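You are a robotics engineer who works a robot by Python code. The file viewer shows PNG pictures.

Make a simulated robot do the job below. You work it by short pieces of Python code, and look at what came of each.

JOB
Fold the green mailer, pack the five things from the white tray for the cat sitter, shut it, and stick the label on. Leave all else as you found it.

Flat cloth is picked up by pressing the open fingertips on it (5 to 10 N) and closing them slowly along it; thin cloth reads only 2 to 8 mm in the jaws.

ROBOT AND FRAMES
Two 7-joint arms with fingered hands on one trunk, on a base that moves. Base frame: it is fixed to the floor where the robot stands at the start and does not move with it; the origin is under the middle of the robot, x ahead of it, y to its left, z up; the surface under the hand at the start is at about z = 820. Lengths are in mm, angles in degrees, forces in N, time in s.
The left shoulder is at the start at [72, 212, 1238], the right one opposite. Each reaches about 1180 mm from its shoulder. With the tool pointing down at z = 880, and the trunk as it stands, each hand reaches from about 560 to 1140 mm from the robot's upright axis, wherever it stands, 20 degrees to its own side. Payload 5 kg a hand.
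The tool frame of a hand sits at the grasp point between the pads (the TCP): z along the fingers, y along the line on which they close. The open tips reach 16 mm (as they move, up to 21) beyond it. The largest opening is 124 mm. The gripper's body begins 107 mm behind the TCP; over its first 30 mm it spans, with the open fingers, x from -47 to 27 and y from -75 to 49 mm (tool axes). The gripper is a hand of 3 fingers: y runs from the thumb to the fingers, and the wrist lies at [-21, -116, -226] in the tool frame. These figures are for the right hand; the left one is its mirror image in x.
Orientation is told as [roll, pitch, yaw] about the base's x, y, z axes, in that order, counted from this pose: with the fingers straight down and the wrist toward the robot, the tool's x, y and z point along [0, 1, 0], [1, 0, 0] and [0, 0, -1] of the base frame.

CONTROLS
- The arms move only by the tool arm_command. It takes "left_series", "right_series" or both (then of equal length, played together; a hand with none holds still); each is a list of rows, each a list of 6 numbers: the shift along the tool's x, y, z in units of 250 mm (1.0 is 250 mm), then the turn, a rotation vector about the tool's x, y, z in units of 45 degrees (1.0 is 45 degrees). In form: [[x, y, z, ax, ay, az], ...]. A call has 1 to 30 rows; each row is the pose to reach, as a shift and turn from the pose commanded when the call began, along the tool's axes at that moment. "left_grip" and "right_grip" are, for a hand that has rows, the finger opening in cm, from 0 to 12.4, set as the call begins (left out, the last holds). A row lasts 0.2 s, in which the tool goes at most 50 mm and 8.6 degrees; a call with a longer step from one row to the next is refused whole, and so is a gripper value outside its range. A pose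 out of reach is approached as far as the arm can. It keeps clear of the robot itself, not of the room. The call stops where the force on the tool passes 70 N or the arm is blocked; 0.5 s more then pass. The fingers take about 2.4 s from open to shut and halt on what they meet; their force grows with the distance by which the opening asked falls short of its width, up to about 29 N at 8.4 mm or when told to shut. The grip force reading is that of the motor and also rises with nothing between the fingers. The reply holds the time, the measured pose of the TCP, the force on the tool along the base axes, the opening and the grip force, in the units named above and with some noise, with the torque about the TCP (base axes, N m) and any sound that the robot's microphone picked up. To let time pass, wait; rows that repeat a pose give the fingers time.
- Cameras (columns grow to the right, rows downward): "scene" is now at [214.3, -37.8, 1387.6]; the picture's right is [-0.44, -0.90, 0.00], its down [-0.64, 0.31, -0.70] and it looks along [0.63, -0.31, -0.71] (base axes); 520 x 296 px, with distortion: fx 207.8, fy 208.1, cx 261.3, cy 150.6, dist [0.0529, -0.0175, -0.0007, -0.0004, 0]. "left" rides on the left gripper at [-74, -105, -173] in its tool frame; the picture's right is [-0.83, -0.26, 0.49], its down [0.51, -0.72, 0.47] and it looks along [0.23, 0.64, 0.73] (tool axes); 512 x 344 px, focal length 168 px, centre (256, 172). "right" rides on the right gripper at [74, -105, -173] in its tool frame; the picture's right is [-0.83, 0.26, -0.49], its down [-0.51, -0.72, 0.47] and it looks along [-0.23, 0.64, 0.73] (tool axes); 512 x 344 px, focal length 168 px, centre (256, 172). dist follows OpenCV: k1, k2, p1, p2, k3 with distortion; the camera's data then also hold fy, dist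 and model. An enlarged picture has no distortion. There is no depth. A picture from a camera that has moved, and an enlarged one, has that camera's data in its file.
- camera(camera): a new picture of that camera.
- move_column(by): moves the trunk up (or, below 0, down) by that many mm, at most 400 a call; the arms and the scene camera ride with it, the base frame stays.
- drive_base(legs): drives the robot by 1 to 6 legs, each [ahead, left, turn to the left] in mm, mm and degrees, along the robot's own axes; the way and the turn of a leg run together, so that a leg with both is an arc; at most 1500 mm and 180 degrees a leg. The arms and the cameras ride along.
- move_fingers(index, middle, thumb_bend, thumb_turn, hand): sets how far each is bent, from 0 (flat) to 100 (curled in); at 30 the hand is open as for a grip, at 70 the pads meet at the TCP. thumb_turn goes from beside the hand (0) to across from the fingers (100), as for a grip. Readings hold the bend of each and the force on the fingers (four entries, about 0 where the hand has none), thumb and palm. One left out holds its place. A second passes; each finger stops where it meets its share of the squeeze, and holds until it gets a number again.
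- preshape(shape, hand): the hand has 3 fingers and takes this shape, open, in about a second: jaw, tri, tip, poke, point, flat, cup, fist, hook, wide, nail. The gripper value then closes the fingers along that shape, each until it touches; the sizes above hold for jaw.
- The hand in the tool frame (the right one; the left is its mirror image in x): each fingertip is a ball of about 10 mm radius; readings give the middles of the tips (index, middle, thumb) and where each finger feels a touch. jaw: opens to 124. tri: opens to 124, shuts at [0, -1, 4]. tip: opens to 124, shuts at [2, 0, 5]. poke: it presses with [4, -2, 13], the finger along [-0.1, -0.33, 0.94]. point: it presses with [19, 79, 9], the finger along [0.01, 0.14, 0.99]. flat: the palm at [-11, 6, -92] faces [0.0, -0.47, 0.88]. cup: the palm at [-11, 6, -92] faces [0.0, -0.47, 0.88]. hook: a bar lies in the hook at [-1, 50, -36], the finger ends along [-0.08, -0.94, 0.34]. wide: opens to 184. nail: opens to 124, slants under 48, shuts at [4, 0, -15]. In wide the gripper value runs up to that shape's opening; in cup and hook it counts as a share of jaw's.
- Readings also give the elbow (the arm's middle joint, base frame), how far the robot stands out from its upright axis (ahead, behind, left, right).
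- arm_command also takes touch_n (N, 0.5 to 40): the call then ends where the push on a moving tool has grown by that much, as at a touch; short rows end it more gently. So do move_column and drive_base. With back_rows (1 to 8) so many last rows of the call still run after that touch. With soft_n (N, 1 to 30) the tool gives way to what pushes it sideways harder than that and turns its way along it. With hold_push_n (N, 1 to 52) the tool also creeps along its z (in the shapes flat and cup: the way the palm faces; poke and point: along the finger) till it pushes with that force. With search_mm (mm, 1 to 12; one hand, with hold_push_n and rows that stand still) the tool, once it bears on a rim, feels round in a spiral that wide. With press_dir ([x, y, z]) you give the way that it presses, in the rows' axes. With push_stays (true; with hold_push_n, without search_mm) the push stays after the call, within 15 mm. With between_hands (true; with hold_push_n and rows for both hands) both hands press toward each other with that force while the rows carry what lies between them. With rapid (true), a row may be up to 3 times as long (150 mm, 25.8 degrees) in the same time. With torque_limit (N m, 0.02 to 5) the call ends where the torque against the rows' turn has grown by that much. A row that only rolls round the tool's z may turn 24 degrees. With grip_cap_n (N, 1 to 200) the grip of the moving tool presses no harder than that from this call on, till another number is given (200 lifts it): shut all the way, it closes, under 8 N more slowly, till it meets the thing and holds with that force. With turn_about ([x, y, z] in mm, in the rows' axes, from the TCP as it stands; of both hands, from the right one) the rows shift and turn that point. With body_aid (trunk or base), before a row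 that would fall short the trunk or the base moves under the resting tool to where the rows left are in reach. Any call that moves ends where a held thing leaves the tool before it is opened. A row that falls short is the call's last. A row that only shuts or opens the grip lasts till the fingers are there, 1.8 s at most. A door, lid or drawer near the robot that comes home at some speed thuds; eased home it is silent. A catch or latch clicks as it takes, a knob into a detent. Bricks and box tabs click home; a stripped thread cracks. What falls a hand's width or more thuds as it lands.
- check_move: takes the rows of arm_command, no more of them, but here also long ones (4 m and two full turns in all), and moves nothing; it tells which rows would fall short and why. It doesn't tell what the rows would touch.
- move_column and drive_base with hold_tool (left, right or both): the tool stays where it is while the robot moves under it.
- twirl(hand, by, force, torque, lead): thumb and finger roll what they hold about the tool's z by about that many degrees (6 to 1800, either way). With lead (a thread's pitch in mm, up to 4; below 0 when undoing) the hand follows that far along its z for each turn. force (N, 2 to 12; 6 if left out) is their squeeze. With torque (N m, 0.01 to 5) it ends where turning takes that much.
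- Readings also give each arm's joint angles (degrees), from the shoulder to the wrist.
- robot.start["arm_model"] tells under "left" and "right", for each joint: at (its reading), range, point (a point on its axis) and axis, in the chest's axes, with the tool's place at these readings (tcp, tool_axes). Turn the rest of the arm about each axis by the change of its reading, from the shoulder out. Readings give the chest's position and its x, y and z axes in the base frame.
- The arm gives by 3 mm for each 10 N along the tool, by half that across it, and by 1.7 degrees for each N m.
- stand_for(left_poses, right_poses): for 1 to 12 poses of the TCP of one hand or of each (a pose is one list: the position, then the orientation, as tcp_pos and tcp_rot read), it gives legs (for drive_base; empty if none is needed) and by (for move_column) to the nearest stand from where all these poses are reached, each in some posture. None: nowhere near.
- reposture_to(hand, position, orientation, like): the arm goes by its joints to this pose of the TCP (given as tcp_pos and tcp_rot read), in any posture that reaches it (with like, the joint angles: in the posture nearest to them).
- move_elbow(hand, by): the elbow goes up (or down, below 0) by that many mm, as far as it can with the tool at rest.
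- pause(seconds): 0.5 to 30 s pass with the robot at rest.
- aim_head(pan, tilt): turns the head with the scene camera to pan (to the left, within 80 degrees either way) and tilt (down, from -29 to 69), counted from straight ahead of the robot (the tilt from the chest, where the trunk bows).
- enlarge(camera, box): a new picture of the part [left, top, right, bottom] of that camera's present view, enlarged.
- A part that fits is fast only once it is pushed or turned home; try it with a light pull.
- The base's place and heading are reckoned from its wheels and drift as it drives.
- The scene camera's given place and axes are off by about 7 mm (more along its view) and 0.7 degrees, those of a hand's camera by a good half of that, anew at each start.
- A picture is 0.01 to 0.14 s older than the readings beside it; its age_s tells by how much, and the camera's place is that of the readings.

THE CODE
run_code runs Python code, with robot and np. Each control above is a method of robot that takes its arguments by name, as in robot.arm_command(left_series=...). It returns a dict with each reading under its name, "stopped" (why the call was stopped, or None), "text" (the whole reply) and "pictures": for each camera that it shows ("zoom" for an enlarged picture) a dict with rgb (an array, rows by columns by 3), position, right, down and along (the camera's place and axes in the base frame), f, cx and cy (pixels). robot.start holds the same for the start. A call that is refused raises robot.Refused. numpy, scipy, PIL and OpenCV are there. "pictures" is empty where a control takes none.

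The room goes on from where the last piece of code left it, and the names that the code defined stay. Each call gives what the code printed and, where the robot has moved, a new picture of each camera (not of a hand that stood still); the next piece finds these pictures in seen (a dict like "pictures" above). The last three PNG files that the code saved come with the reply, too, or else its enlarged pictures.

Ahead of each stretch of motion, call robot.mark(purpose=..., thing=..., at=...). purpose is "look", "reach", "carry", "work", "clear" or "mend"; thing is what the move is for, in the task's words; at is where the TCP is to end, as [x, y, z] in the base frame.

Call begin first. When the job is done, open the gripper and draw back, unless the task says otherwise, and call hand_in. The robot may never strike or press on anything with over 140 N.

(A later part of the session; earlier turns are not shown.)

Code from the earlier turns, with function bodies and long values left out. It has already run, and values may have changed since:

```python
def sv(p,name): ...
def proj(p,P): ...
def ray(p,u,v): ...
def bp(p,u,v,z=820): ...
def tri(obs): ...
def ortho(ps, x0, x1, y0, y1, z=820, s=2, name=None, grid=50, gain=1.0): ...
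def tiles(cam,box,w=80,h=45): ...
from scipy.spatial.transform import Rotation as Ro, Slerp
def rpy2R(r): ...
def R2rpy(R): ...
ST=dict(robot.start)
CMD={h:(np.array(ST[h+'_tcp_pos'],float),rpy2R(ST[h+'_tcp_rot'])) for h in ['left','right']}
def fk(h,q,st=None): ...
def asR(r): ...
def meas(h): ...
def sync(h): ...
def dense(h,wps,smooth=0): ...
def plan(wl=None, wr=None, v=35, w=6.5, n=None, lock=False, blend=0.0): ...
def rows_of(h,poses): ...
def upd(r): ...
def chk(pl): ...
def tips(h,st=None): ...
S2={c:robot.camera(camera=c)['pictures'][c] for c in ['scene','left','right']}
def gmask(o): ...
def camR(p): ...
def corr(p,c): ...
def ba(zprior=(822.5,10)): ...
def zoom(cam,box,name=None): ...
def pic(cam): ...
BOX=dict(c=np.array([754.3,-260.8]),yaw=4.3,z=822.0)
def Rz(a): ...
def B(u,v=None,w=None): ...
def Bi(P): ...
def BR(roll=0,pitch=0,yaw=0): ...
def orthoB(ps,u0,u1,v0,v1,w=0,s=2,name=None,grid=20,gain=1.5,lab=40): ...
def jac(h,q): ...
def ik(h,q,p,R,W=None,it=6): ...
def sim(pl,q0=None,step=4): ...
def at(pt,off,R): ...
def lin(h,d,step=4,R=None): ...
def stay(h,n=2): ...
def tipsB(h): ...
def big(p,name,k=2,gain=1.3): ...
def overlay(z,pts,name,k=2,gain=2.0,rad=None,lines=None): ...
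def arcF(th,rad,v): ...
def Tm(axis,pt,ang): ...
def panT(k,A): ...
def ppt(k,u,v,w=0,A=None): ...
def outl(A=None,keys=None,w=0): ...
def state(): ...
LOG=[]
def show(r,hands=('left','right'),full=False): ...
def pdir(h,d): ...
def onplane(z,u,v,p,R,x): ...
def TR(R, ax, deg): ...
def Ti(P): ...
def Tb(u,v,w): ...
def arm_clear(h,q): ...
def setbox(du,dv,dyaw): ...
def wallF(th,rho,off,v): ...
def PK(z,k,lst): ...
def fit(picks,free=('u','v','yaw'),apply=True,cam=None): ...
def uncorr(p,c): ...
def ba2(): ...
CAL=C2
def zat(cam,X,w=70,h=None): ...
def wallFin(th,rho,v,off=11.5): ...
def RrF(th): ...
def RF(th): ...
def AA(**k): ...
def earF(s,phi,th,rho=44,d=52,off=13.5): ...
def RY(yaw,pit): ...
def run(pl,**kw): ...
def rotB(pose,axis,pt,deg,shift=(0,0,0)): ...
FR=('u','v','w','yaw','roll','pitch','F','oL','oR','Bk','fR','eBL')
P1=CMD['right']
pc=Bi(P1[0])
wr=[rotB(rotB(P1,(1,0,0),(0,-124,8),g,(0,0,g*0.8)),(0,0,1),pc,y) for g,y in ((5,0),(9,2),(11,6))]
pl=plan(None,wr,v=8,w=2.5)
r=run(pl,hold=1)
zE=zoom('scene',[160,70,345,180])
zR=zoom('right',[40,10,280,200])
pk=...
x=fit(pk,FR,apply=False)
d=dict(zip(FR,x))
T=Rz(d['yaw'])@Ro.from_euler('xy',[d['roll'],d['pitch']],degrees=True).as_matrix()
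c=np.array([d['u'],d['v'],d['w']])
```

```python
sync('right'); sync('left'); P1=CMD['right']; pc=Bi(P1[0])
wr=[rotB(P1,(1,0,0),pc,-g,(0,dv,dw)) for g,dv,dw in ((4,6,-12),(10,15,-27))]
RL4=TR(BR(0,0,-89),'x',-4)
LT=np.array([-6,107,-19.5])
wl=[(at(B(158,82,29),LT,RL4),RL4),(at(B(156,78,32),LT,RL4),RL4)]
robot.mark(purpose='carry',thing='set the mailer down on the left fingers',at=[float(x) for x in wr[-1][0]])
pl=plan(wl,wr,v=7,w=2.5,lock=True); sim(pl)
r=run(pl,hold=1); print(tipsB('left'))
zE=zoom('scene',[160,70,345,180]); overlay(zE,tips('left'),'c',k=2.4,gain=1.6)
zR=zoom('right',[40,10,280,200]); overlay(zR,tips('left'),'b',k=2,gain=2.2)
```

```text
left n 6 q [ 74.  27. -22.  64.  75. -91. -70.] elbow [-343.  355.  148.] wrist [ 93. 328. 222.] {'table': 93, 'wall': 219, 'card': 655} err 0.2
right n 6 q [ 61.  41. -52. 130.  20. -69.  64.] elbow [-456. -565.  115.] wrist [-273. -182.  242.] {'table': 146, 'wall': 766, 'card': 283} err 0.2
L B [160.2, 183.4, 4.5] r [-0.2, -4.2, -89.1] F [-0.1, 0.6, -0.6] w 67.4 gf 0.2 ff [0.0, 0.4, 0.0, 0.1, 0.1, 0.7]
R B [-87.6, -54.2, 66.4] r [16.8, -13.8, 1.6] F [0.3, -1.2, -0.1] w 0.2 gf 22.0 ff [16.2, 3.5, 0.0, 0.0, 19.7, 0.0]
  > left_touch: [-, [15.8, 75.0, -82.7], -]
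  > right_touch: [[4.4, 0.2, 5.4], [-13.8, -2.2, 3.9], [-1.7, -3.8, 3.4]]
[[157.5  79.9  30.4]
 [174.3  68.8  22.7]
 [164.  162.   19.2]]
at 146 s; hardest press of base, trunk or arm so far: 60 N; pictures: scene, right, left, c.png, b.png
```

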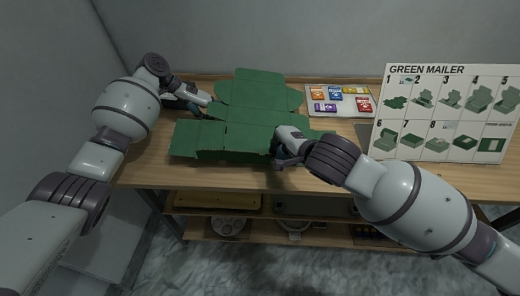

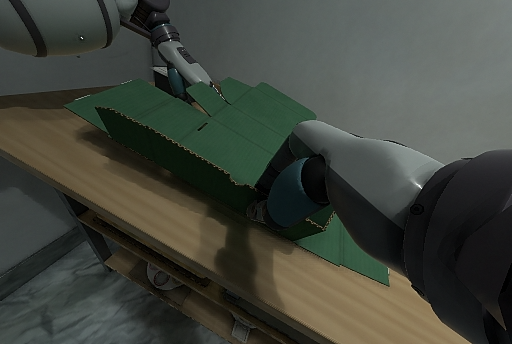

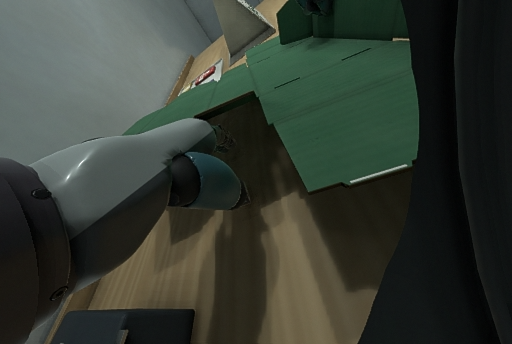

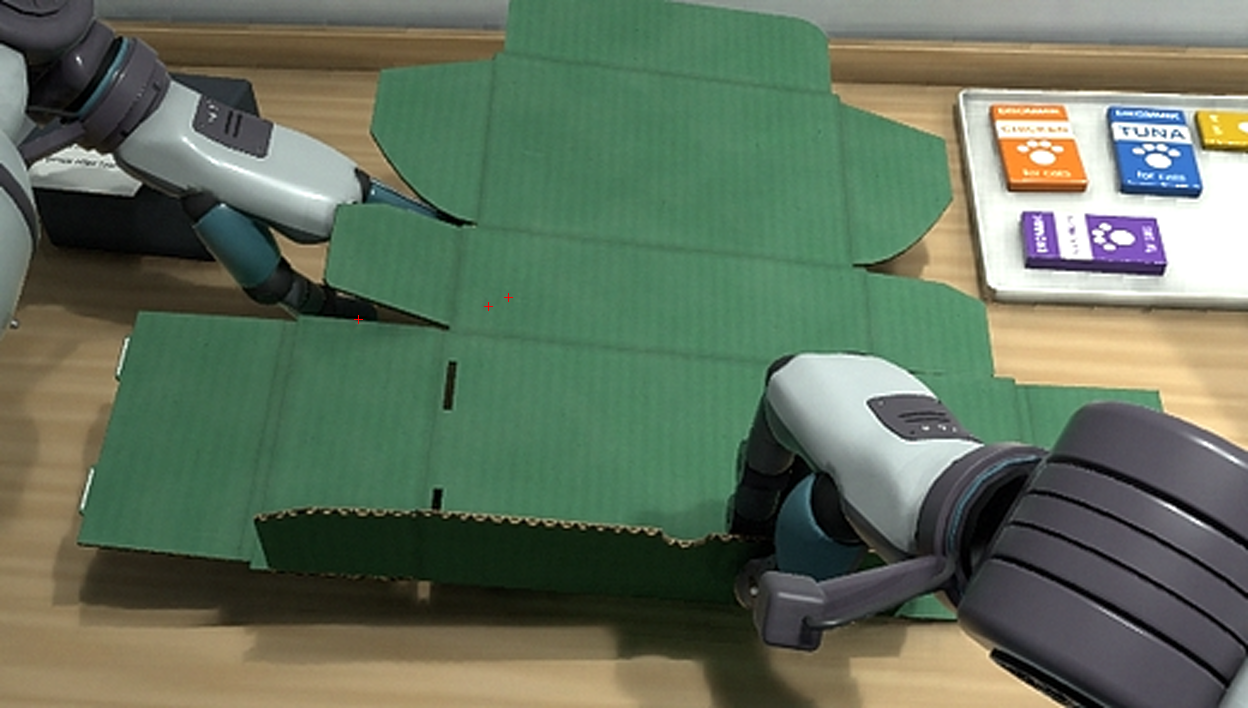

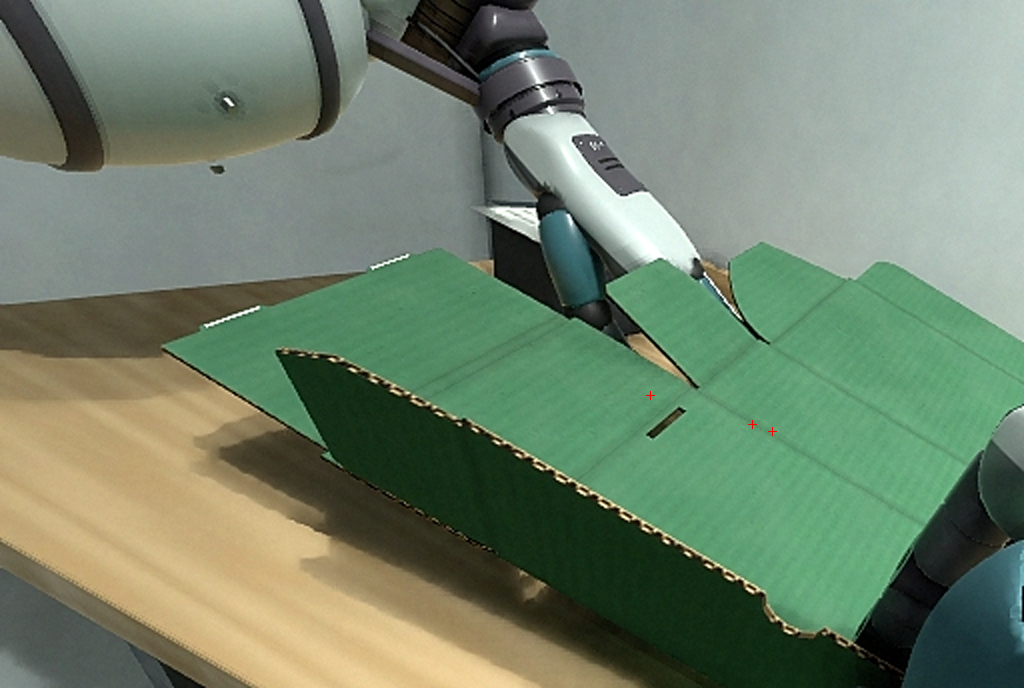

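```python
pk=PK(zE,2.4,[(78,543,'iL',-72,286.5),(139,311,'iL',72,286.5),(838,95,'lid',306,-113),(381,70,'fL',276,182),(945,139,'fR',276,-182),(497,55,'lid',306,113),(452,362,'base',56,117.5),(448,409,'base',25,117.5),(255,519,'eFL',-137.5,193.5),(660,531,'F',-155.5,10.8),(475,224,'Bk',155.5,117),(338,206,'eBL',137.5,193.5),(1158,391,'iR',72,-286.5),(856,265,'Bk',155.5,-117)])
pk+=PK(zR,2,[(440,248,'iL',72,286.5),(162,347,'iL',-72,286.5),(763,242,'fL',276,182),(276,351,'eFL',-137.5,193.5),(683,409,'base',56,117.5),(649,436,'base',25,117.5),(768,342,'Bk',155.5,117),(659,259,'eBL',137.5,193.5),(605,285,'eBL',85,193.5)])
FR=('u','v','w','yaw','roll','pitch','F','oL','oR','Bk','lid','eBL')
x=fit(pk,FR,apply=False); d=dict(zip(FR,x))
T=Rz(d['yaw'])@Ro.from_euler('xy',[d['roll'],d['pitch']],degrees=True).as_matrix(); c=np.array([d['u'],d['v'],d['w']])
print('L tips in blank frame',((tipsB('left')-c)@T).round(0))
print('corners',[(T@np.array(q)+c).round(0).tolist() for q in([-77,-124,0],[77,-124,0],[-77,124,0],[77,124,0],[155,117,0],[-15,-35,0])])
```

```text
fit {'u': np.float64(3.9), 'v': np.float64(-17.5), 'w': np.float64(39.7), 'yaw': np.float64(-5.0), 'roll': np.float64(8.7), 'pitch': np.float64(-11.8), 'F': np.float64(83.1), 'oL': np.float64(-0.8), 'oR': np.float64(5.3), 'Bk': np.float64(-0.4), 'lid': np.float64(-1.4), 'eBL': np.float64(19.4)} res mm [0.4, 1.0, 0.9, 0.7, 0.7, 1.9, 0.9, 0.6, 0.8, 2.0, 2.8, 1.0, 0.3, 2.4, 0.3, 1.5, 2.4, 0.8, 0.5, 0.5, 2.5, 0.1, 0.8] 
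L tips in blank frame [[140. 103. -55.]
 [155.  92. -64.]
 [137. 183. -78.]]
corners [[-78.0, -133.0, 6.0], [72.0, -147.0, 37.0], [-64.0, 112.0, 42.0], [86.0, 98.0, 74.0], [162.0, 85.0, 89.0], [-13.0, -51.0, 31.0]]
at 146 s; hardest press of base, trunk or arm so far: 60 N; pictures: none, as the robot has not moved
```

```python
sync('right'); sync('left')
pL,RL=CMD['left']; RL5=TR(BR(0,0,-90),'x',-12); th_pt=np.array([3.5,22.5,-13.]); 
wl=[(at(pL+RL@th_pt+Rz(BOX['yaw'])@np.array([0,-8,1]),th_pt,RL5),RL5)]
RH=TR(BR(0,0,4),'x',4)
P1=CMD['right']
wr=[(P1[0]+[0,0,0.5],P1[1]),(B(-82,-55,68),TR(BR(8,0,2),'x',-6)),(B(-71,-53,66),RH)]
pl=plan(wl,wr,v=6,w=2.6,n=11); 
pl['right']=[P1]*2+pl['right'][:]; pl['left']=pl['left']+[pl['left'][-1]]*2; sim(pl)
robot.mark(purpose='reach',thing='hold the mailer base down',at=[float(x) for x in B(-71,-53,18)])
r=run(pl,right_grip=12.4,goon=True); print(tipsB('left'),tipsB('right'))
zE=zoom('scene',[160,55,345,180]); overlay(zE,tips('left'),'c',k=2.4,gain=1.6)
zR=zoom('right',[40,10,320,290]); overlay(zR,tips('left'),'b',k=2,gain=2.2)
```

```text
left n 13 q [ 73.  26. -19.  61.  80. -90. -75.] elbow [-346.  348.  139.] wrist [ 93. 346. 199.] {'table': 79, 'wall': 217, 'card': 665} err 0.0
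right n 13 q [ 75.  31. -58. 120.  33. -94.  54.] elbow [-358. -496.  149.] wrist [-202. -110.  299.] {'table': 134, 'wall': 694, 'card': 257} err 0.0
STOPPED: stopped in row 3 (left hand): the held thing left the tool; the commanded pose is now the measured one
L B [160.2, 181.8, 4.7] r [0.3, -5.0, -89.1] F [0.1, 0.2, -1.4] w 67.4 gf 0.2 ff [0.2, 0.3, 0.2, 0.0, 0.0, 0.0]
R B [-87.5, -54.4, 66.4] r [16.8, -13.8, 1.6] F [0.1, 0.9, -0.1] w 13.3 gf 0.1 ff [0.1, 0.0, 0.1, 0.1, 0.0, 0.1]
  > left_touch: [-, [16.4, 83.0, -77.2], -]
L B [161.3, 174.4, 3.9] r [0.1, -12.0, -89.9] F [0.0, 1.7, -0.5] w 67.3 gf 0.4 ff [0.1, 1.0, 0.0, 0.0, 0.1, 0.0]
R B [-71.8, -51.5, 66.0] r [-0.2, 3.7, 3.9] F [-0.3, 0.5, 0.9] w 123.2 gf 0.1 ff [0.1, 0.1, 0.1, 0.0, 0.0, 0.0]
  > left_touch: [-, [20.6, 109.5, -44.1], -]
[[157.   75.4  43.5]
 [176.3  63.1  39.3]
 [164.8 155.1  21.4]] [[  -2.3  -38.7   57.1]
 [  -0.3  -62.    56.1]
 [-143.5  -55.6   68.7]]
at 150 s; hardest press of base, trunk or arm so far: 60 N; pictures: scene, right, left, c.png, b.png
```

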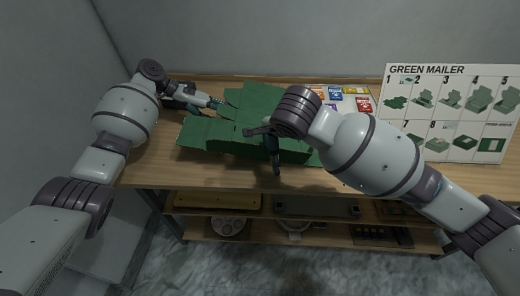

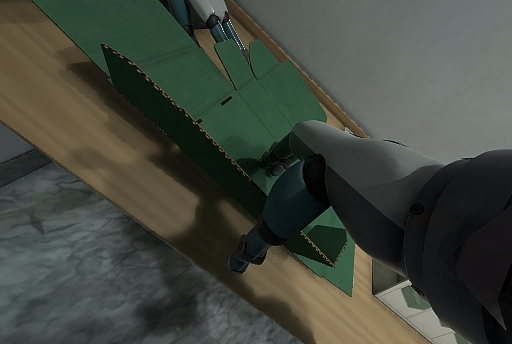

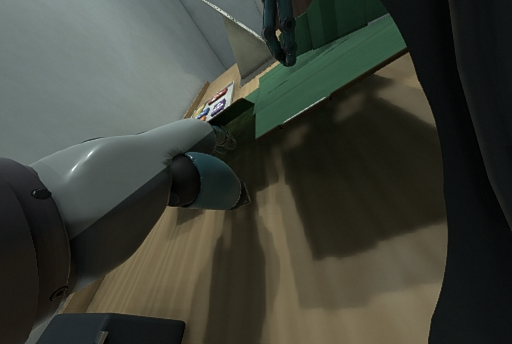

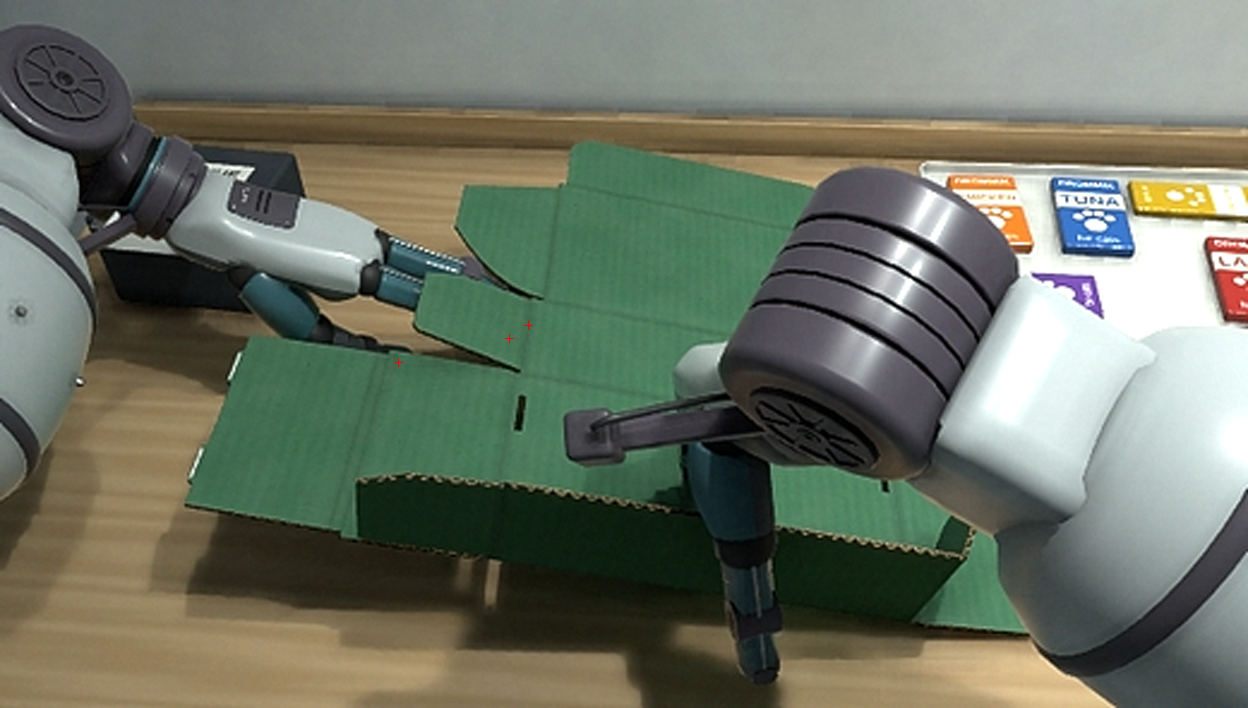

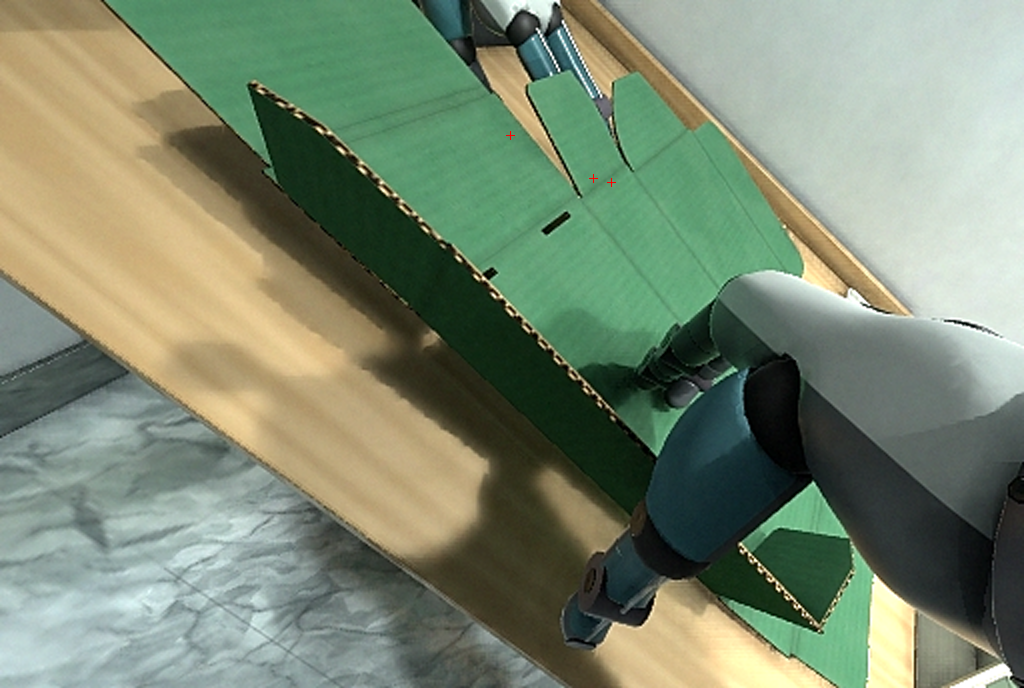

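```python
pk=PK(zE,2.4,[(186,504,'iL',-72,286.5),(252,337,'iL',72,286.5),(465,186,'fL',276,182),(559,184,'lid',306,113),(522,396,'base',56,117.5),(519,431,'base',25,117.5),(357,481,'eFL',-137.5,193.5),(542,298,'Bk',155.5,117),(428,275,'eBL',137.5,193.5),(965,556,'F',-155.5,-121),(915,622,'base',-77,-123),(341,536,'oL',-79,203)])
pk+=PK(zR,2,[(639,72,'fL',276,182),(249,86,'eFL',-137.5,193.5),(568,214,'base',56,117.5),(545,233,'base',25,117.5),(632,169,'Bk',155.5,117),(570,70,'eBL',137.5,193.5),(527,87,'eBL',85,193.5),(822,629,'F',-155.5,-121),(263,170,'oL',-79,203)])
FR=('u','v','w','yaw','roll','pitch','F','oL','Bk','lid','eBL')
x=fit(pk,FR,apply=False); d=dict(zip(FR,x))
T=Rz(d['yaw'])@Ro.from_euler('xy',[d['roll'],d['pitch']],degrees=True).as_matrix(); c=np.array([d['u'],d['v'],d['w']])
print('L tips in blank frame',((tipsB('left')-c)@T).round(0)); print('R tips',((tipsB('right')-c)@T).round(0))
print('corners',[(T@np.array(q)+c).round(0).tolist() for q in([-77,-124,0],[77,-124,0],[-77,124,0],[77,124,0],[155,117,0],[-15,-35,0])])
print('right flap in table frame',[Ti(B(T@np.array(q)+c)).round(0).tolist() for q in([222,-182,0],[276,-182,0],[378,-90,0],[72,-286,0])])
big(zoom('left',[170,60,270,150]),'a',gain=2.5)
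```

```text
fit {'u': np.float64(4.9), 'v': np.float64(-45.7), 'w': np.float64(39.3), 'yaw': np.float64(-5.1), 'roll': np.float64(12.4), 'pitch': np.float64(0.3), 'F': np.float64(76.7), 'oL': np.float64(-0.2), 'Bk': np.float64(1.8), 'lid': np.float64(-2.9), 'eBL': np.float64(14.2)} res mm [0.7, 1.0, 0.5, 1.0, 1.8, 1.0, 0.4, 2.6, 1.2, 1.5, 2.2, 1.2, 0.2, 3.3, 1.1, 0.2, 1.5, 0.2, 0.5, 2.1, 1.1] 
L tips in blank frame [[141. 132. -24.]
 [161. 121. -26.]
 [141. 206. -63.]]
R tips [[  -8.   10.   16.]
 [  -4.  -13.   20.]
 [-147.  -16.   33.]]
corners [[-83.0, -159.0, 13.0], [71.0, -173.0, 12.0], [-61.0, 82.0, 66.0], [93.0, 68.0, 65.0], [170.0, 54.0, 64.0], [-13.0, -78.0, 32.0]]
right flap in table frame [[195.0, -221.0, -1.0], [249.0, -219.0, -1.0], [347.0, -125.0, 18.0], [49.0, -329.0, -22.0]]
at 150 s; hardest press of base, trunk or arm so far: 60 N; pictures: a.png
```

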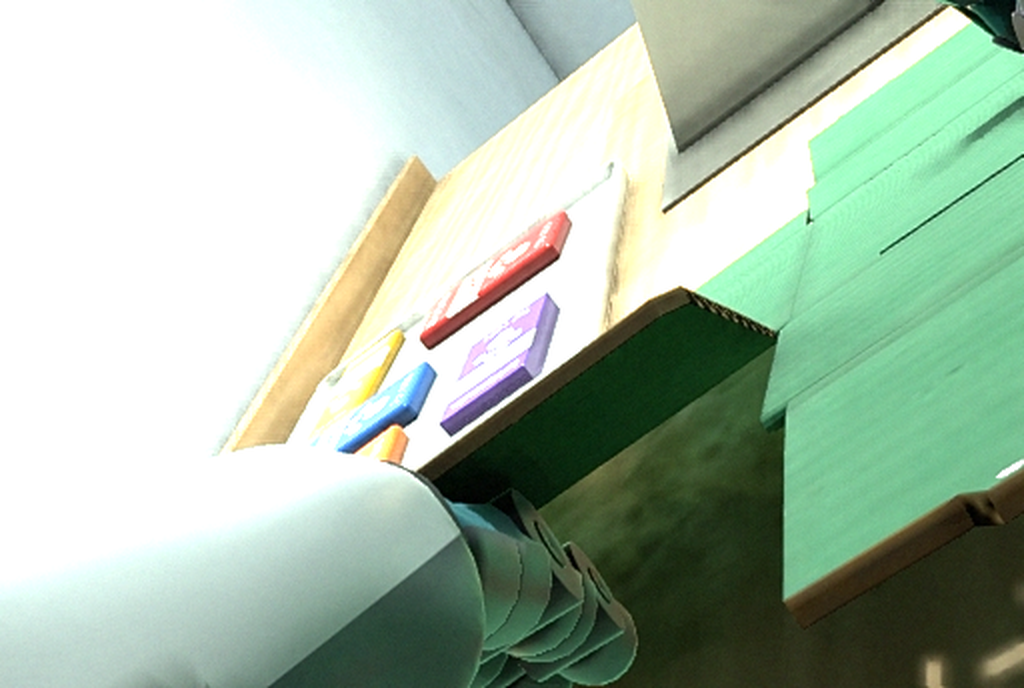

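```python
sync('left'); sync('right')
pL,RL=CMD['left']; RL6=TR(BR(0,0,-93),'x',-12); LT=np.array([-4.4,105,-18.2])
tgt=Bi(pL+RL@LT)+[-4,-52,-1]
wl=[(at(B(tgt),LT,RL6),RL6)]
wr=[(CMD['right'][0]+[0,0,14],None)]
pl=plan(wl,wr,v=7); sim(pl)
robot.mark(purpose='mend',thing='back wall of the mailer',at=[float(x) for x in wl[-1][0]])
r=run(pl,hold=1,goon=True); print(tipsB('left'),tipsB('right'))
zE=zoom('scene',[160,55,345,180]); overlay(zE,tips('left'),'c',k=2.4,gain=1.6)
zR=zoom('right',[40,10,320,290]); overlay(zR,tips('left'),'b',k=2,gain=2.2)
```

```text
left n 8 q [ 75.  22. -21.  59.  79. -90. -75.] elbow [-329.  320.  142.] wrist [110. 295. 199.] {'table': 80, 'wall': 222, 'card': 630} err 0.0
right n 8 q [ 76.  31. -57. 121.  33. -96.  54.] elbow [-354. -492.  150.] wrist [-204. -108.  313.] {'table': 132, 'wall': 692, 'card': 259} err 0.0
L B [162.7, 122.4, 1.5] r [-0.2, -11.8, -93.3] F [-0.1, 1.1, -0.9] w 67.3 gf 0.6 ff [0.0, 1.2, 0.0, 0.0, 0.1, 0.1]
R B [-71.1, -52.3, 80.7] r [-0.2, 3.5, 3.8] F [-0.1, 0.2, 0.2] w 123.2 gf 0.2 ff [0.5, 0.0, 0.1, 0.1, 0.0, 0.0]
  > left_touch: [-, [12.8, 94.5, -75.2], -]
  > right_touch: [[11.3, 71.6, 12.2], -, -]
[[152.9  24.5  39.2]
 [170.1   7.9  40.7]
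 [165.1 102.9  18.9]] [[  -1.6  -39.7   72.1]
 [   0.4  -62.9   71. ]
 [-142.9  -56.3   83.2]]
at 152 s; hardest press of base, trunk or arm so far: 60 N; pictures: scene, right, left, c.png, b.png
```

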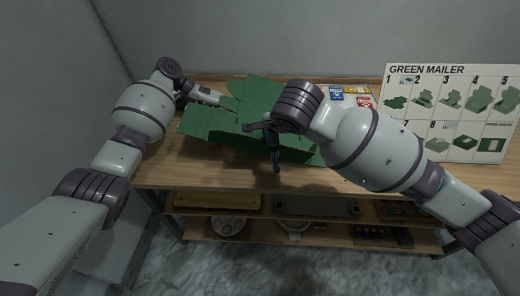

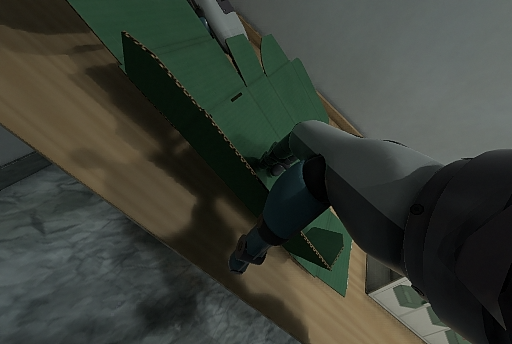

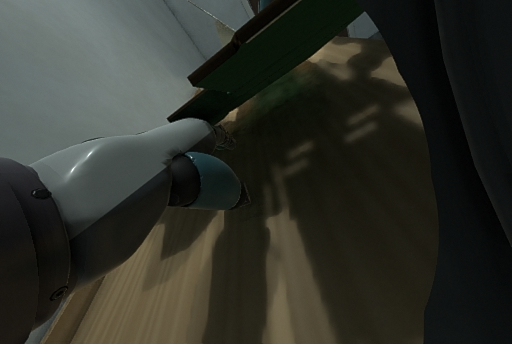

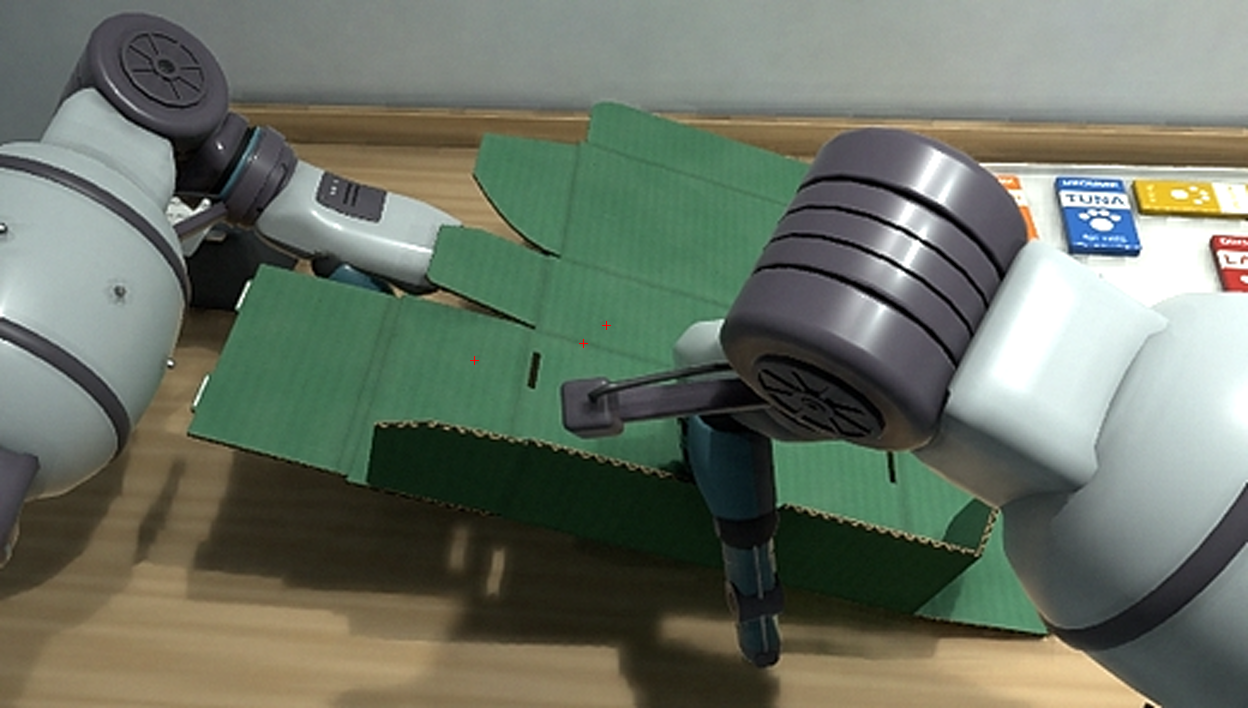

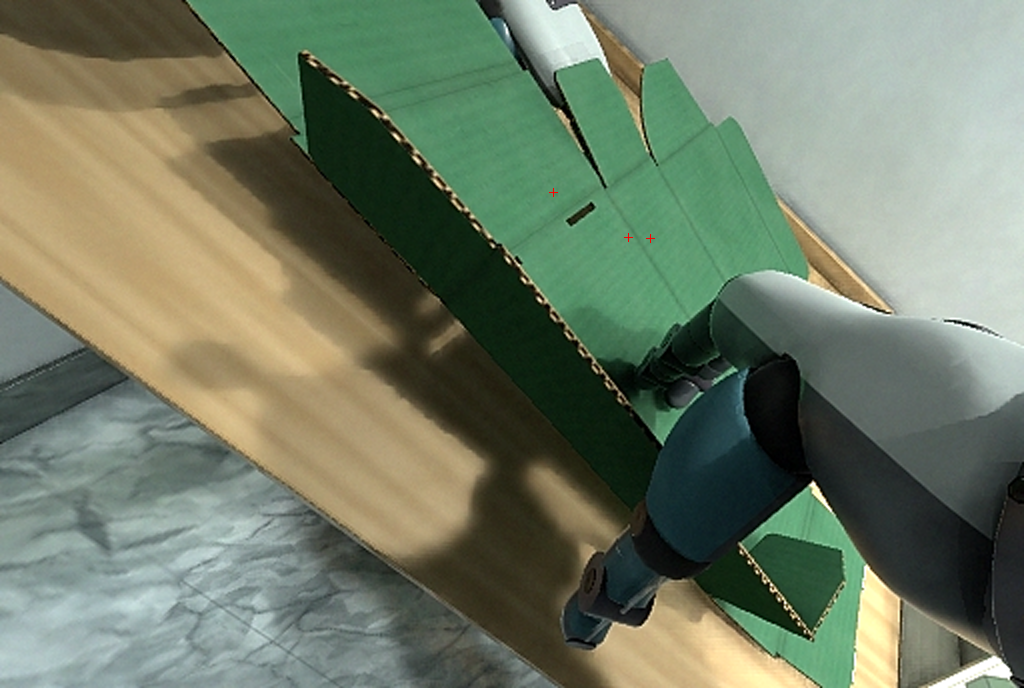

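```python
robot.mark(purpose='work',thing='fold up the back wall',at=[float(x) for x in B(-70,-48,18)])
pl=plan(None,[(B(-70,-48,22),RH)],v=5); 
r=run(pl,touch_n=13,goon=True); show(r,('left',)); print(tipsB('left'),tipsB('right'))
zE=zoom('scene',[160,45,345,185]); overlay(zE,tips('left'),'c',k=2.4,gain=1.6)
zR=zoom('right',[40,10,320,290]); overlay(zR,tips('left'),'b',k=2,gain=2.2)
```

```text
STOPPED: stopped in row 10 (right hand): the force on the tool changed by as much as was asked; the commanded pose now lies on the row's line, as far along as the tool got
R B [-70.5, -48.7, 47.6] r [-0.4, 2.4, 3.7] F [-0.8, -1.9, 7.0] w 123.2 gf 0.0 ff [0.1, 6.8, 0.1, 0.0, 0.0, 0.1]
  > left_touch: [[-14.7, 77.1, -71.6], -, -]
  > right_touch: [-, [-21.5, 73.7, 16.2], -]
STOPPED: stopped in row 10 (right hand): the force on the tool changed by as much as was asked; the commanded pose now lies on the row's line, as far along as the tool got
L B [162.5, 124.0, 0.0] r [-0.3, -11.5, -92.8] F [1.1, 1.8, -3.4] w 66.2 gf 1.8 ff [3.9, 0.0, 0.0, 0.0, 0.0, 0.1]
  > left_touch: [[-14.7, 77.1, -71.6], -, -]
  > right_touch: [-, [-21.5, 73.7, 16.2], -]
[[155.   26.   37.4]
 [172.2  12.2  32.9]
 [165.1 104.4  17.3]] [[  -0.8  -36.2   40.3]
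 [   1.2  -59.4   39.3]
 [-142.3  -52.6   48.7]]
at 155 s; hardest press of base, trunk or arm so far: 60 N; pictures: scene, right, c.png, b.png
```

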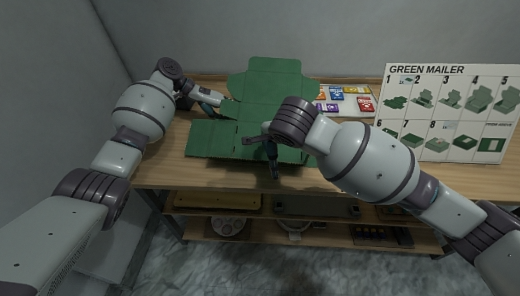

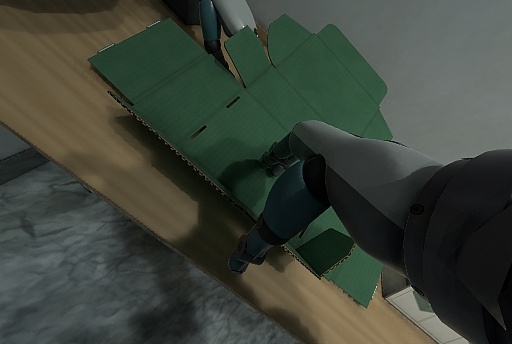

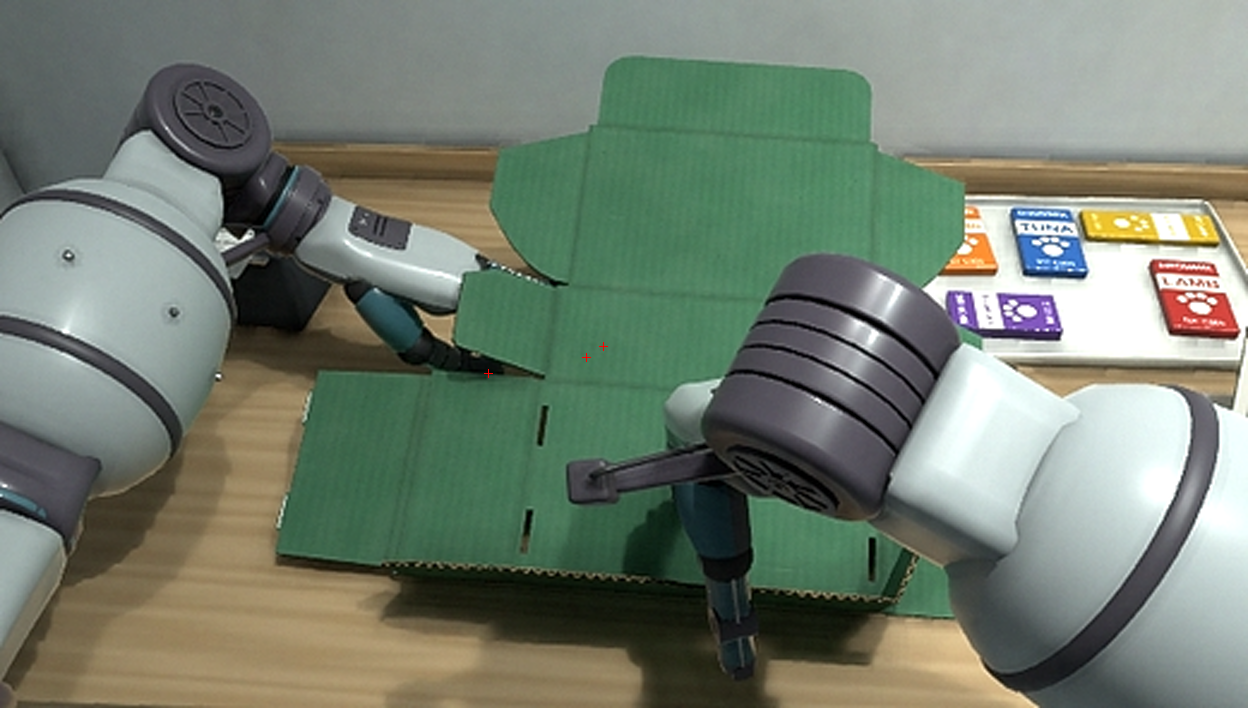

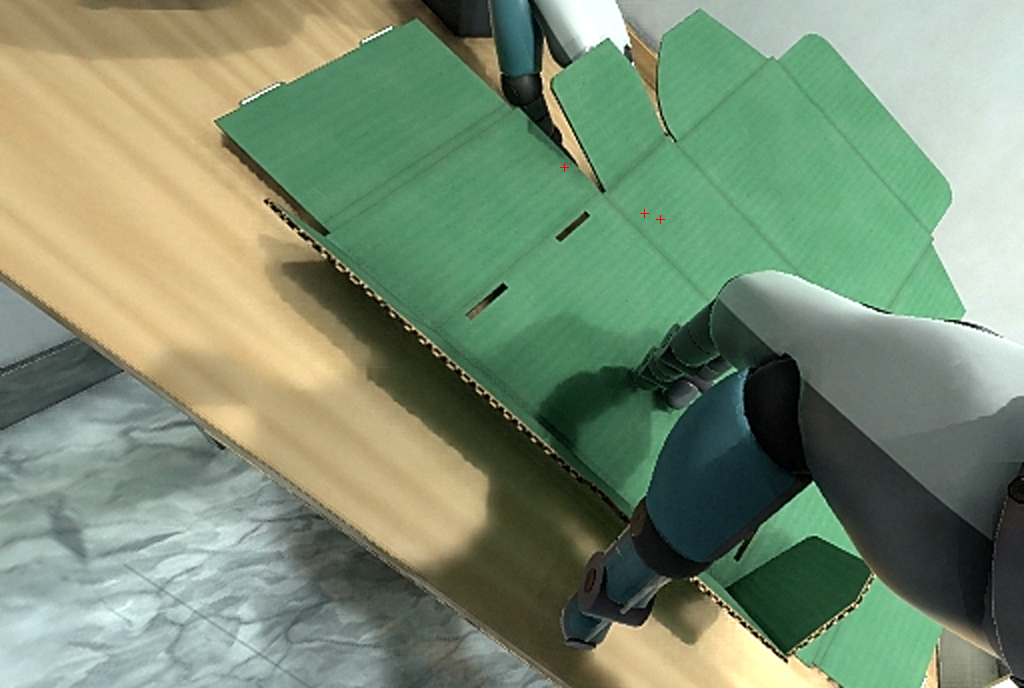

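```python
pl=plan(None,[(B(-70,-48,15),RH)],v=4)
r=run(pl,touch_n=16,goon=True); show(r,('left',)); print(tipsB('left'),tipsB('right'))
zE=zoom('scene',[160,35,345,185]); overlay(zE,tips('left'),'c',k=2.4,gain=1.6)
zR=zoom('right',[40,0,340,290]); overlay(zR,tips('left'),'b',k=2,gain=2.2)
```

```text
STOPPED: stopped in row 8 (right hand): the force on the tool changed by as much as was asked; the commanded pose now lies on the row's line, as far along as the tool got
R B [-67.0, -49.8, 37.1] r [-0.9, 0.8, 3.6] F [-0.9, -2.2, 6.6] w 123.2 gf 0.1 ff [0.0, 6.7, 0.0, 0.1, 0.0, 0.0]
  > left_touch: [[-14.7, 83.7, -63.9], -, -]
  > right_touch: [-, [-20.2, 74.0, 17.6], -]
STOPPED: stopped in row 8 (right hand): the force on the tool changed by as much as was asked; the commanded pose now lies on the row's line, as far along as the tool got
L B [164.5, 126.0, -5.0] r [-0.7, -10.8, -92.4] F [0.6, 2.2, -2.7] w 66.2 gf 1.9 ff [3.6, 0.1, 0.0, 0.1, 0.0, 0.0]
  > left_touch: [[-14.7, 83.7, -63.9], -, -]
  > right_touch: [-, [-20.2, 74.0, 17.6], -]
[[158.   27.2  30.2]
 [175.3  14.2  27.4]
 [167.4 106.2  12. ]] [[   2.9  -37.5   31.7]
 [   4.1  -59.3   30.7]
 [-138.9  -53.6   36.2]]
at 157 s; hardest press of base, trunk or arm so far: 60 N; pictures: scene, right, left, c.png, b.png
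```

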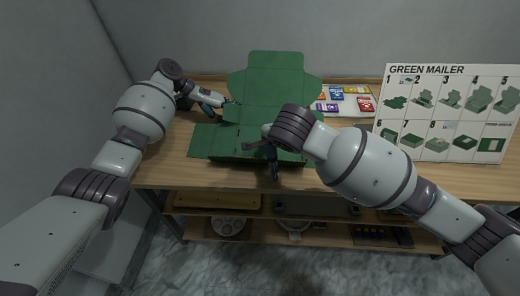

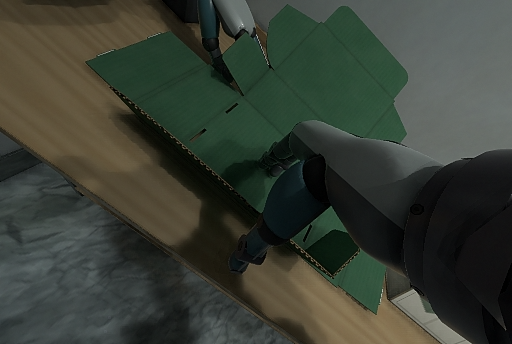

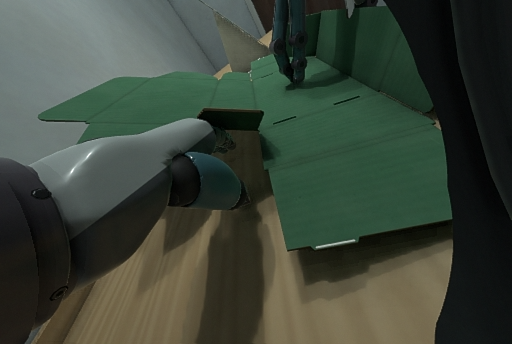

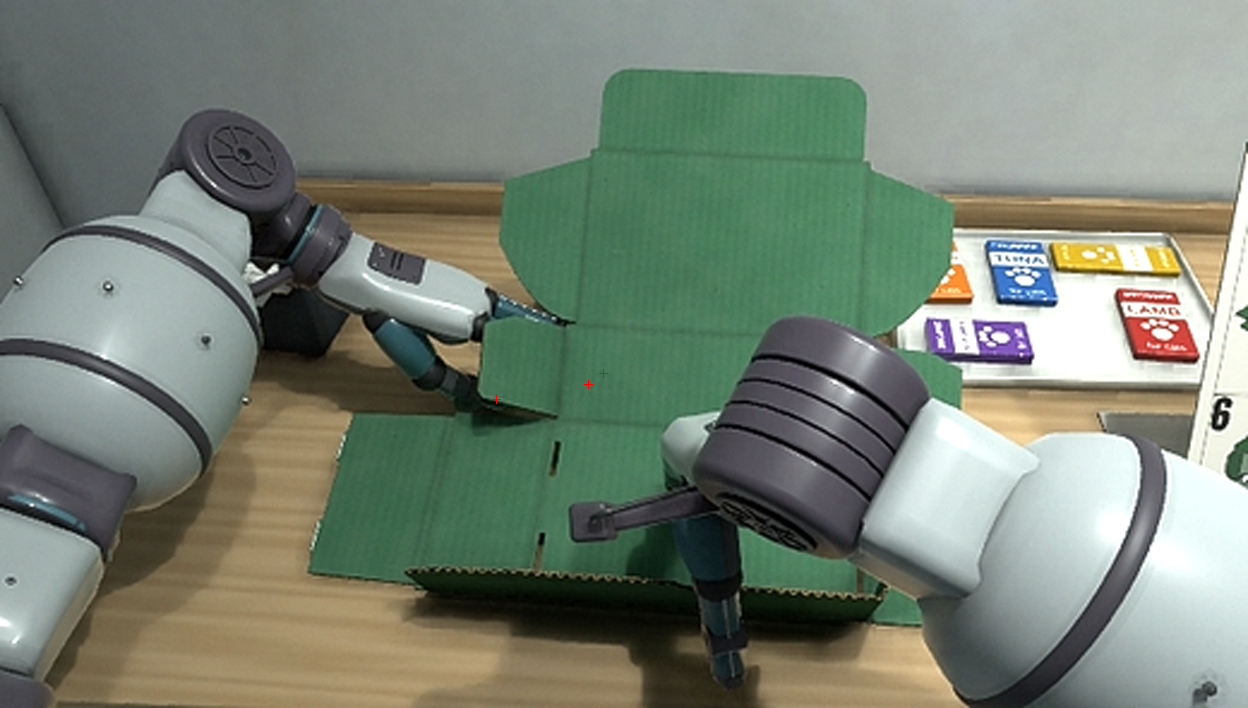

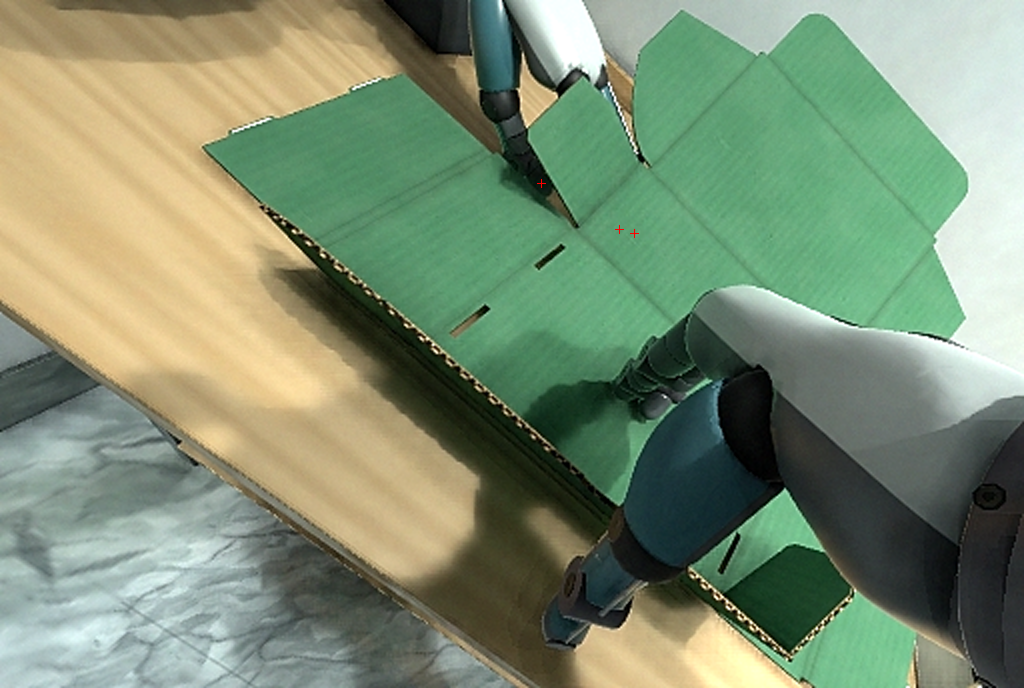

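```python
pk=PK(zE,2.4,[(309,572,'iL',-72,286.5),(354,416,'iL',72,286.5),(505,181,'fL',276,182),(592,150,'lid',306,113),(870,163,'lid',306,-113),(953,204,'fR',276,-182),(557,442,'base',56,117.5),(554,475,'base',25,117.5),(542,533,'base',-25,117.5),(405,573,'eFL',-137.5,193.5),(574,323,'Bk',155.5,117),(556,416,'base',79,123),(879,599,'F',-155.5,-121),(961,369,'eBR',137.5,-193.5)])
pk+=PK(zR,2,[(682,10,'fL',276,182),(203,147,'iL',-72,286.5),(402,73,'iL',72,286.5),(563,246,'base',56,117.5),(537,267,'base',25,117.5),(487,307,'base',-25,117.5),(650,166,'Bk',155.5,117),(584,76,'eBL',137.5,193.5),(530,126,'eBL',85,193.5),(790,658,'F',-155.5,-121),(577,227,'base',79,123),(937,241,'lid',306,-113),(738,534,'base',-25,-117.5)])
x=fit(pk,FR,apply=False); d=dict(zip(FR,x))
T=Rz(d['yaw'])@Ro.from_euler('xy',[d['roll'],d['pitch']],degrees=True).as_matrix(); c=np.array([d['u'],d['v'],d['w']])
p,R=meas('left')
print('L tips in blank frame',((tipsB('left')-c)@T).round(0),'contact',((Bi(p+R@np.array([-14.7,83.7,-63.9]))-c)@T).round(0)); print('R tips',((tipsB('right')-c)@T).round(0))
print('corners',[(T@np.array(q)+c).round(0).tolist() for q in([-77,-124,0],[77,-124,0],[-77,124,0],[77,124,0])])
print(LOG[-1])
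```

```text
fit {'u': np.float64(13.9), 'v': np.float64(-53.5), 'w': np.float64(16.9), 'yaw': np.float64(-9.9), 'roll': np.float64(0.2), 'pitch': np.float64(-14.2), 'F': np.float64(76.4), 'oL': np.float64(-0.5), 'Bk': np.float64(20.8), 'lid': np.float64(-0.8), 'eBL': np.float64(42.0)} res mm [1.8, 2.0, 0.8, 0.5, 1.3, 0.7, 0.9, 1.8, 0.5, 2.0, 3.5, 1.9, 1.6, 1.7, 1.3, 0.8, 2.5, 1.1, 0.6, 1.5, 3.0, 0.9, 0.7, 0.4, 1.0, 0.9, 1.0] 
L tips in blank frame [[127. 104. -19.]
 [145.  94. -26.]
 [119. 184. -36.]] contact [123. 131.  27.]
R tips [[ -10.   14.   18.]
 [  -5.   -7.   15.]
 [-141.  -26.   56.]]
corners [[-81.0, -163.0, -2.0], [66.0, -188.0, 36.0], [-38.0, 81.0, -2.0], [109.0, 56.0, 36.0]]
time_s: 156.8
left_tcp_pos: [846.7, -114.0, 817.0]
left_tcp_rot: [-0.7, -10.8, -80.7]
left_wrist_force: [0.6, 2.2, -2.7]
left_ft_torque: [0.07, 0.08, 0.08]
left_grip_width: 66.2
left_grip_force: 1.9
left_shape: fingers
left_bend: [11.0, 9.0, 100.0, 94.0]
left_finger forces: [3.6, 0.1, 0.0, 0.1, 0.0, 0.0]
left_fingertips: [[-2.6, 103.8, -16.0], [15.3, 115.4, -11.2], [3.5, 22.5, -13.1]]
left_touch: [[-14.7, 83.7, -63.9], -, -]
left_joint angles: [75.3, 22.1, -21.3, 58.2, 77.8, -90.2, -74.7]
left_elbow: [404.8, 34.3, 964.4]
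right_tcp_pos: [655.6, -333.1, 859.1]
right_tcp_rot: [-0.9, 0.8, 15.3]
right_wrist_force: [-0.9, -2.2, 6.6]
right_ft_torque: [-0.03, -0.47, -0.18]
right_grip_width: 123.2
right_grip_force: 0.1
right_shape: jaw
right_bend: [30.0, 31.0, 30.0, 97.0]
right_finger forces: [0.0, 6.7, 0.0, 0.1, 0.0, 0.0]
right_fingertips: [[8.0, 70.6, 4.3], [-13.9, 70.5, 5.6], [0.8, -71.9, 1.9]]
right_touch: [-, [-20.2, 74.0, 17.6], -]
right_joint angles: [72.2, 31.3, -58.8, 119.7, 26.4, -91.0, 54.5]
right_elbow: [419.0, -780.5, 950.8]
right joints allow a turn about the tool's z of: [100.0, -230.0]
trunk travel left (down, up): [-434.0, 130.0]
robot x, y, heading: [6.4, -377.5, 3.9]
stands out: [917.0, 260.0, 483.0, 523.0]
chest position: [59.4, -371.0, 1247.9]
chest axes: [[0.8875, 0.0627, -0.4565], [-0.0705, 0.9975, -0.0001], [0.4554, 0.0322, 0.8897]]
head pan, tilt: [4.1, 48.0]
hardest press of base, trunk or arm so far: 60 N
stops so far: 1
stopped in row 8 (right hand): the force on the tool changed by as much as was asked; the commanded pose now lies on the row's line, as far along as the tool got
at 157 s; hardest press of base, trunk or arm so far: 60 N; pictures: none, as the robot has not moved
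```

```python
sync('left'); pL,RL=CMD['left']; RL7=TR(BR(0,0,-98),'x',-12); LT=np.array([-2.6,103.8,-16])
tgt=Bi(pL+RL@LT)+[-4,-16,4]
wl=[(at(B(tgt),LT,RL7),RL7)]
wr=[(B(-64,-52,16),RH)]
pl=plan(wl,wr,v=3,w=1.2); sim(pl); _=chk(pl)
r=run(pl,hold=1,goon=True); print(tipsB('left'),tipsB('right'))
zE=zoom('scene',[160,25,345,185]); overlay(zE,tips('left'),'c',k=2.4,gain=1.6)
zR=zoom('right',[40,0,340,290]); overlay(zR,tips('left'),'b',k=2,gain=2.2)
```

```text
left n 8 q [ 78.  20. -22.  53.  79. -92. -81.] elbow [-308.  301.  157.] wrist [133. 281. 194.] {'table': 78, 'wall': 260, 'card': 616} err 0.0
right n 8 q [ 72.  31. -59. 117.  29. -90.  53.] elbow [-375. -494.  126.] wrist [-195. -108.  249.] {'table': 113, 'wall': 690, 'card': 242} err 0.0
every row is in reach
left fingertips at the last pose, as now bent (base frame): [[858.0, -231.0, 858.0], [877.0, -242.0, 855.0], [860.0, -152.0, 838.0]]
right fingertips at the last pose, as now bent (base frame): [[723.0, -307.0, 824.0], [728.0, -329.0, 822.0], [589.0, -354.0, 839.0]]
L B [169.4, 108.2, -5.2] r [-0.2, -12.1, -98.2] F [1.8, 4.9, -7.5] w 63.8 gf 5.1 ff [10.7, 0.1, 0.0, 0.0, 0.0, 0.0]
R B [-61.1, -52.7, 20.1] r [-0.0, 2.9, 3.4] F [0.7, -6.5, 17.7] w 123.2 gf 0.0 ff [0.1, 17.5, 0.0, 0.0, 0.0, 0.1]
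  > left_touch: [[-11.7, 79.2, -65.4], -, -]
  > right_touch: [-, [-12.4, 75.8, 14.9], -]
[[153.5  13.   31.1]
 [168.5  -3.1  27.7]
 [170.2  88.7  12.3]] [[   8.6  -40.5   12.2]
 [  12.5  -64.6   12.3]
 [-132.9  -56.1   21.8]]
at 159 s; hardest press of base, trunk or arm so far: 60 N; pictures: scene, right, left, c.png, b.png
```

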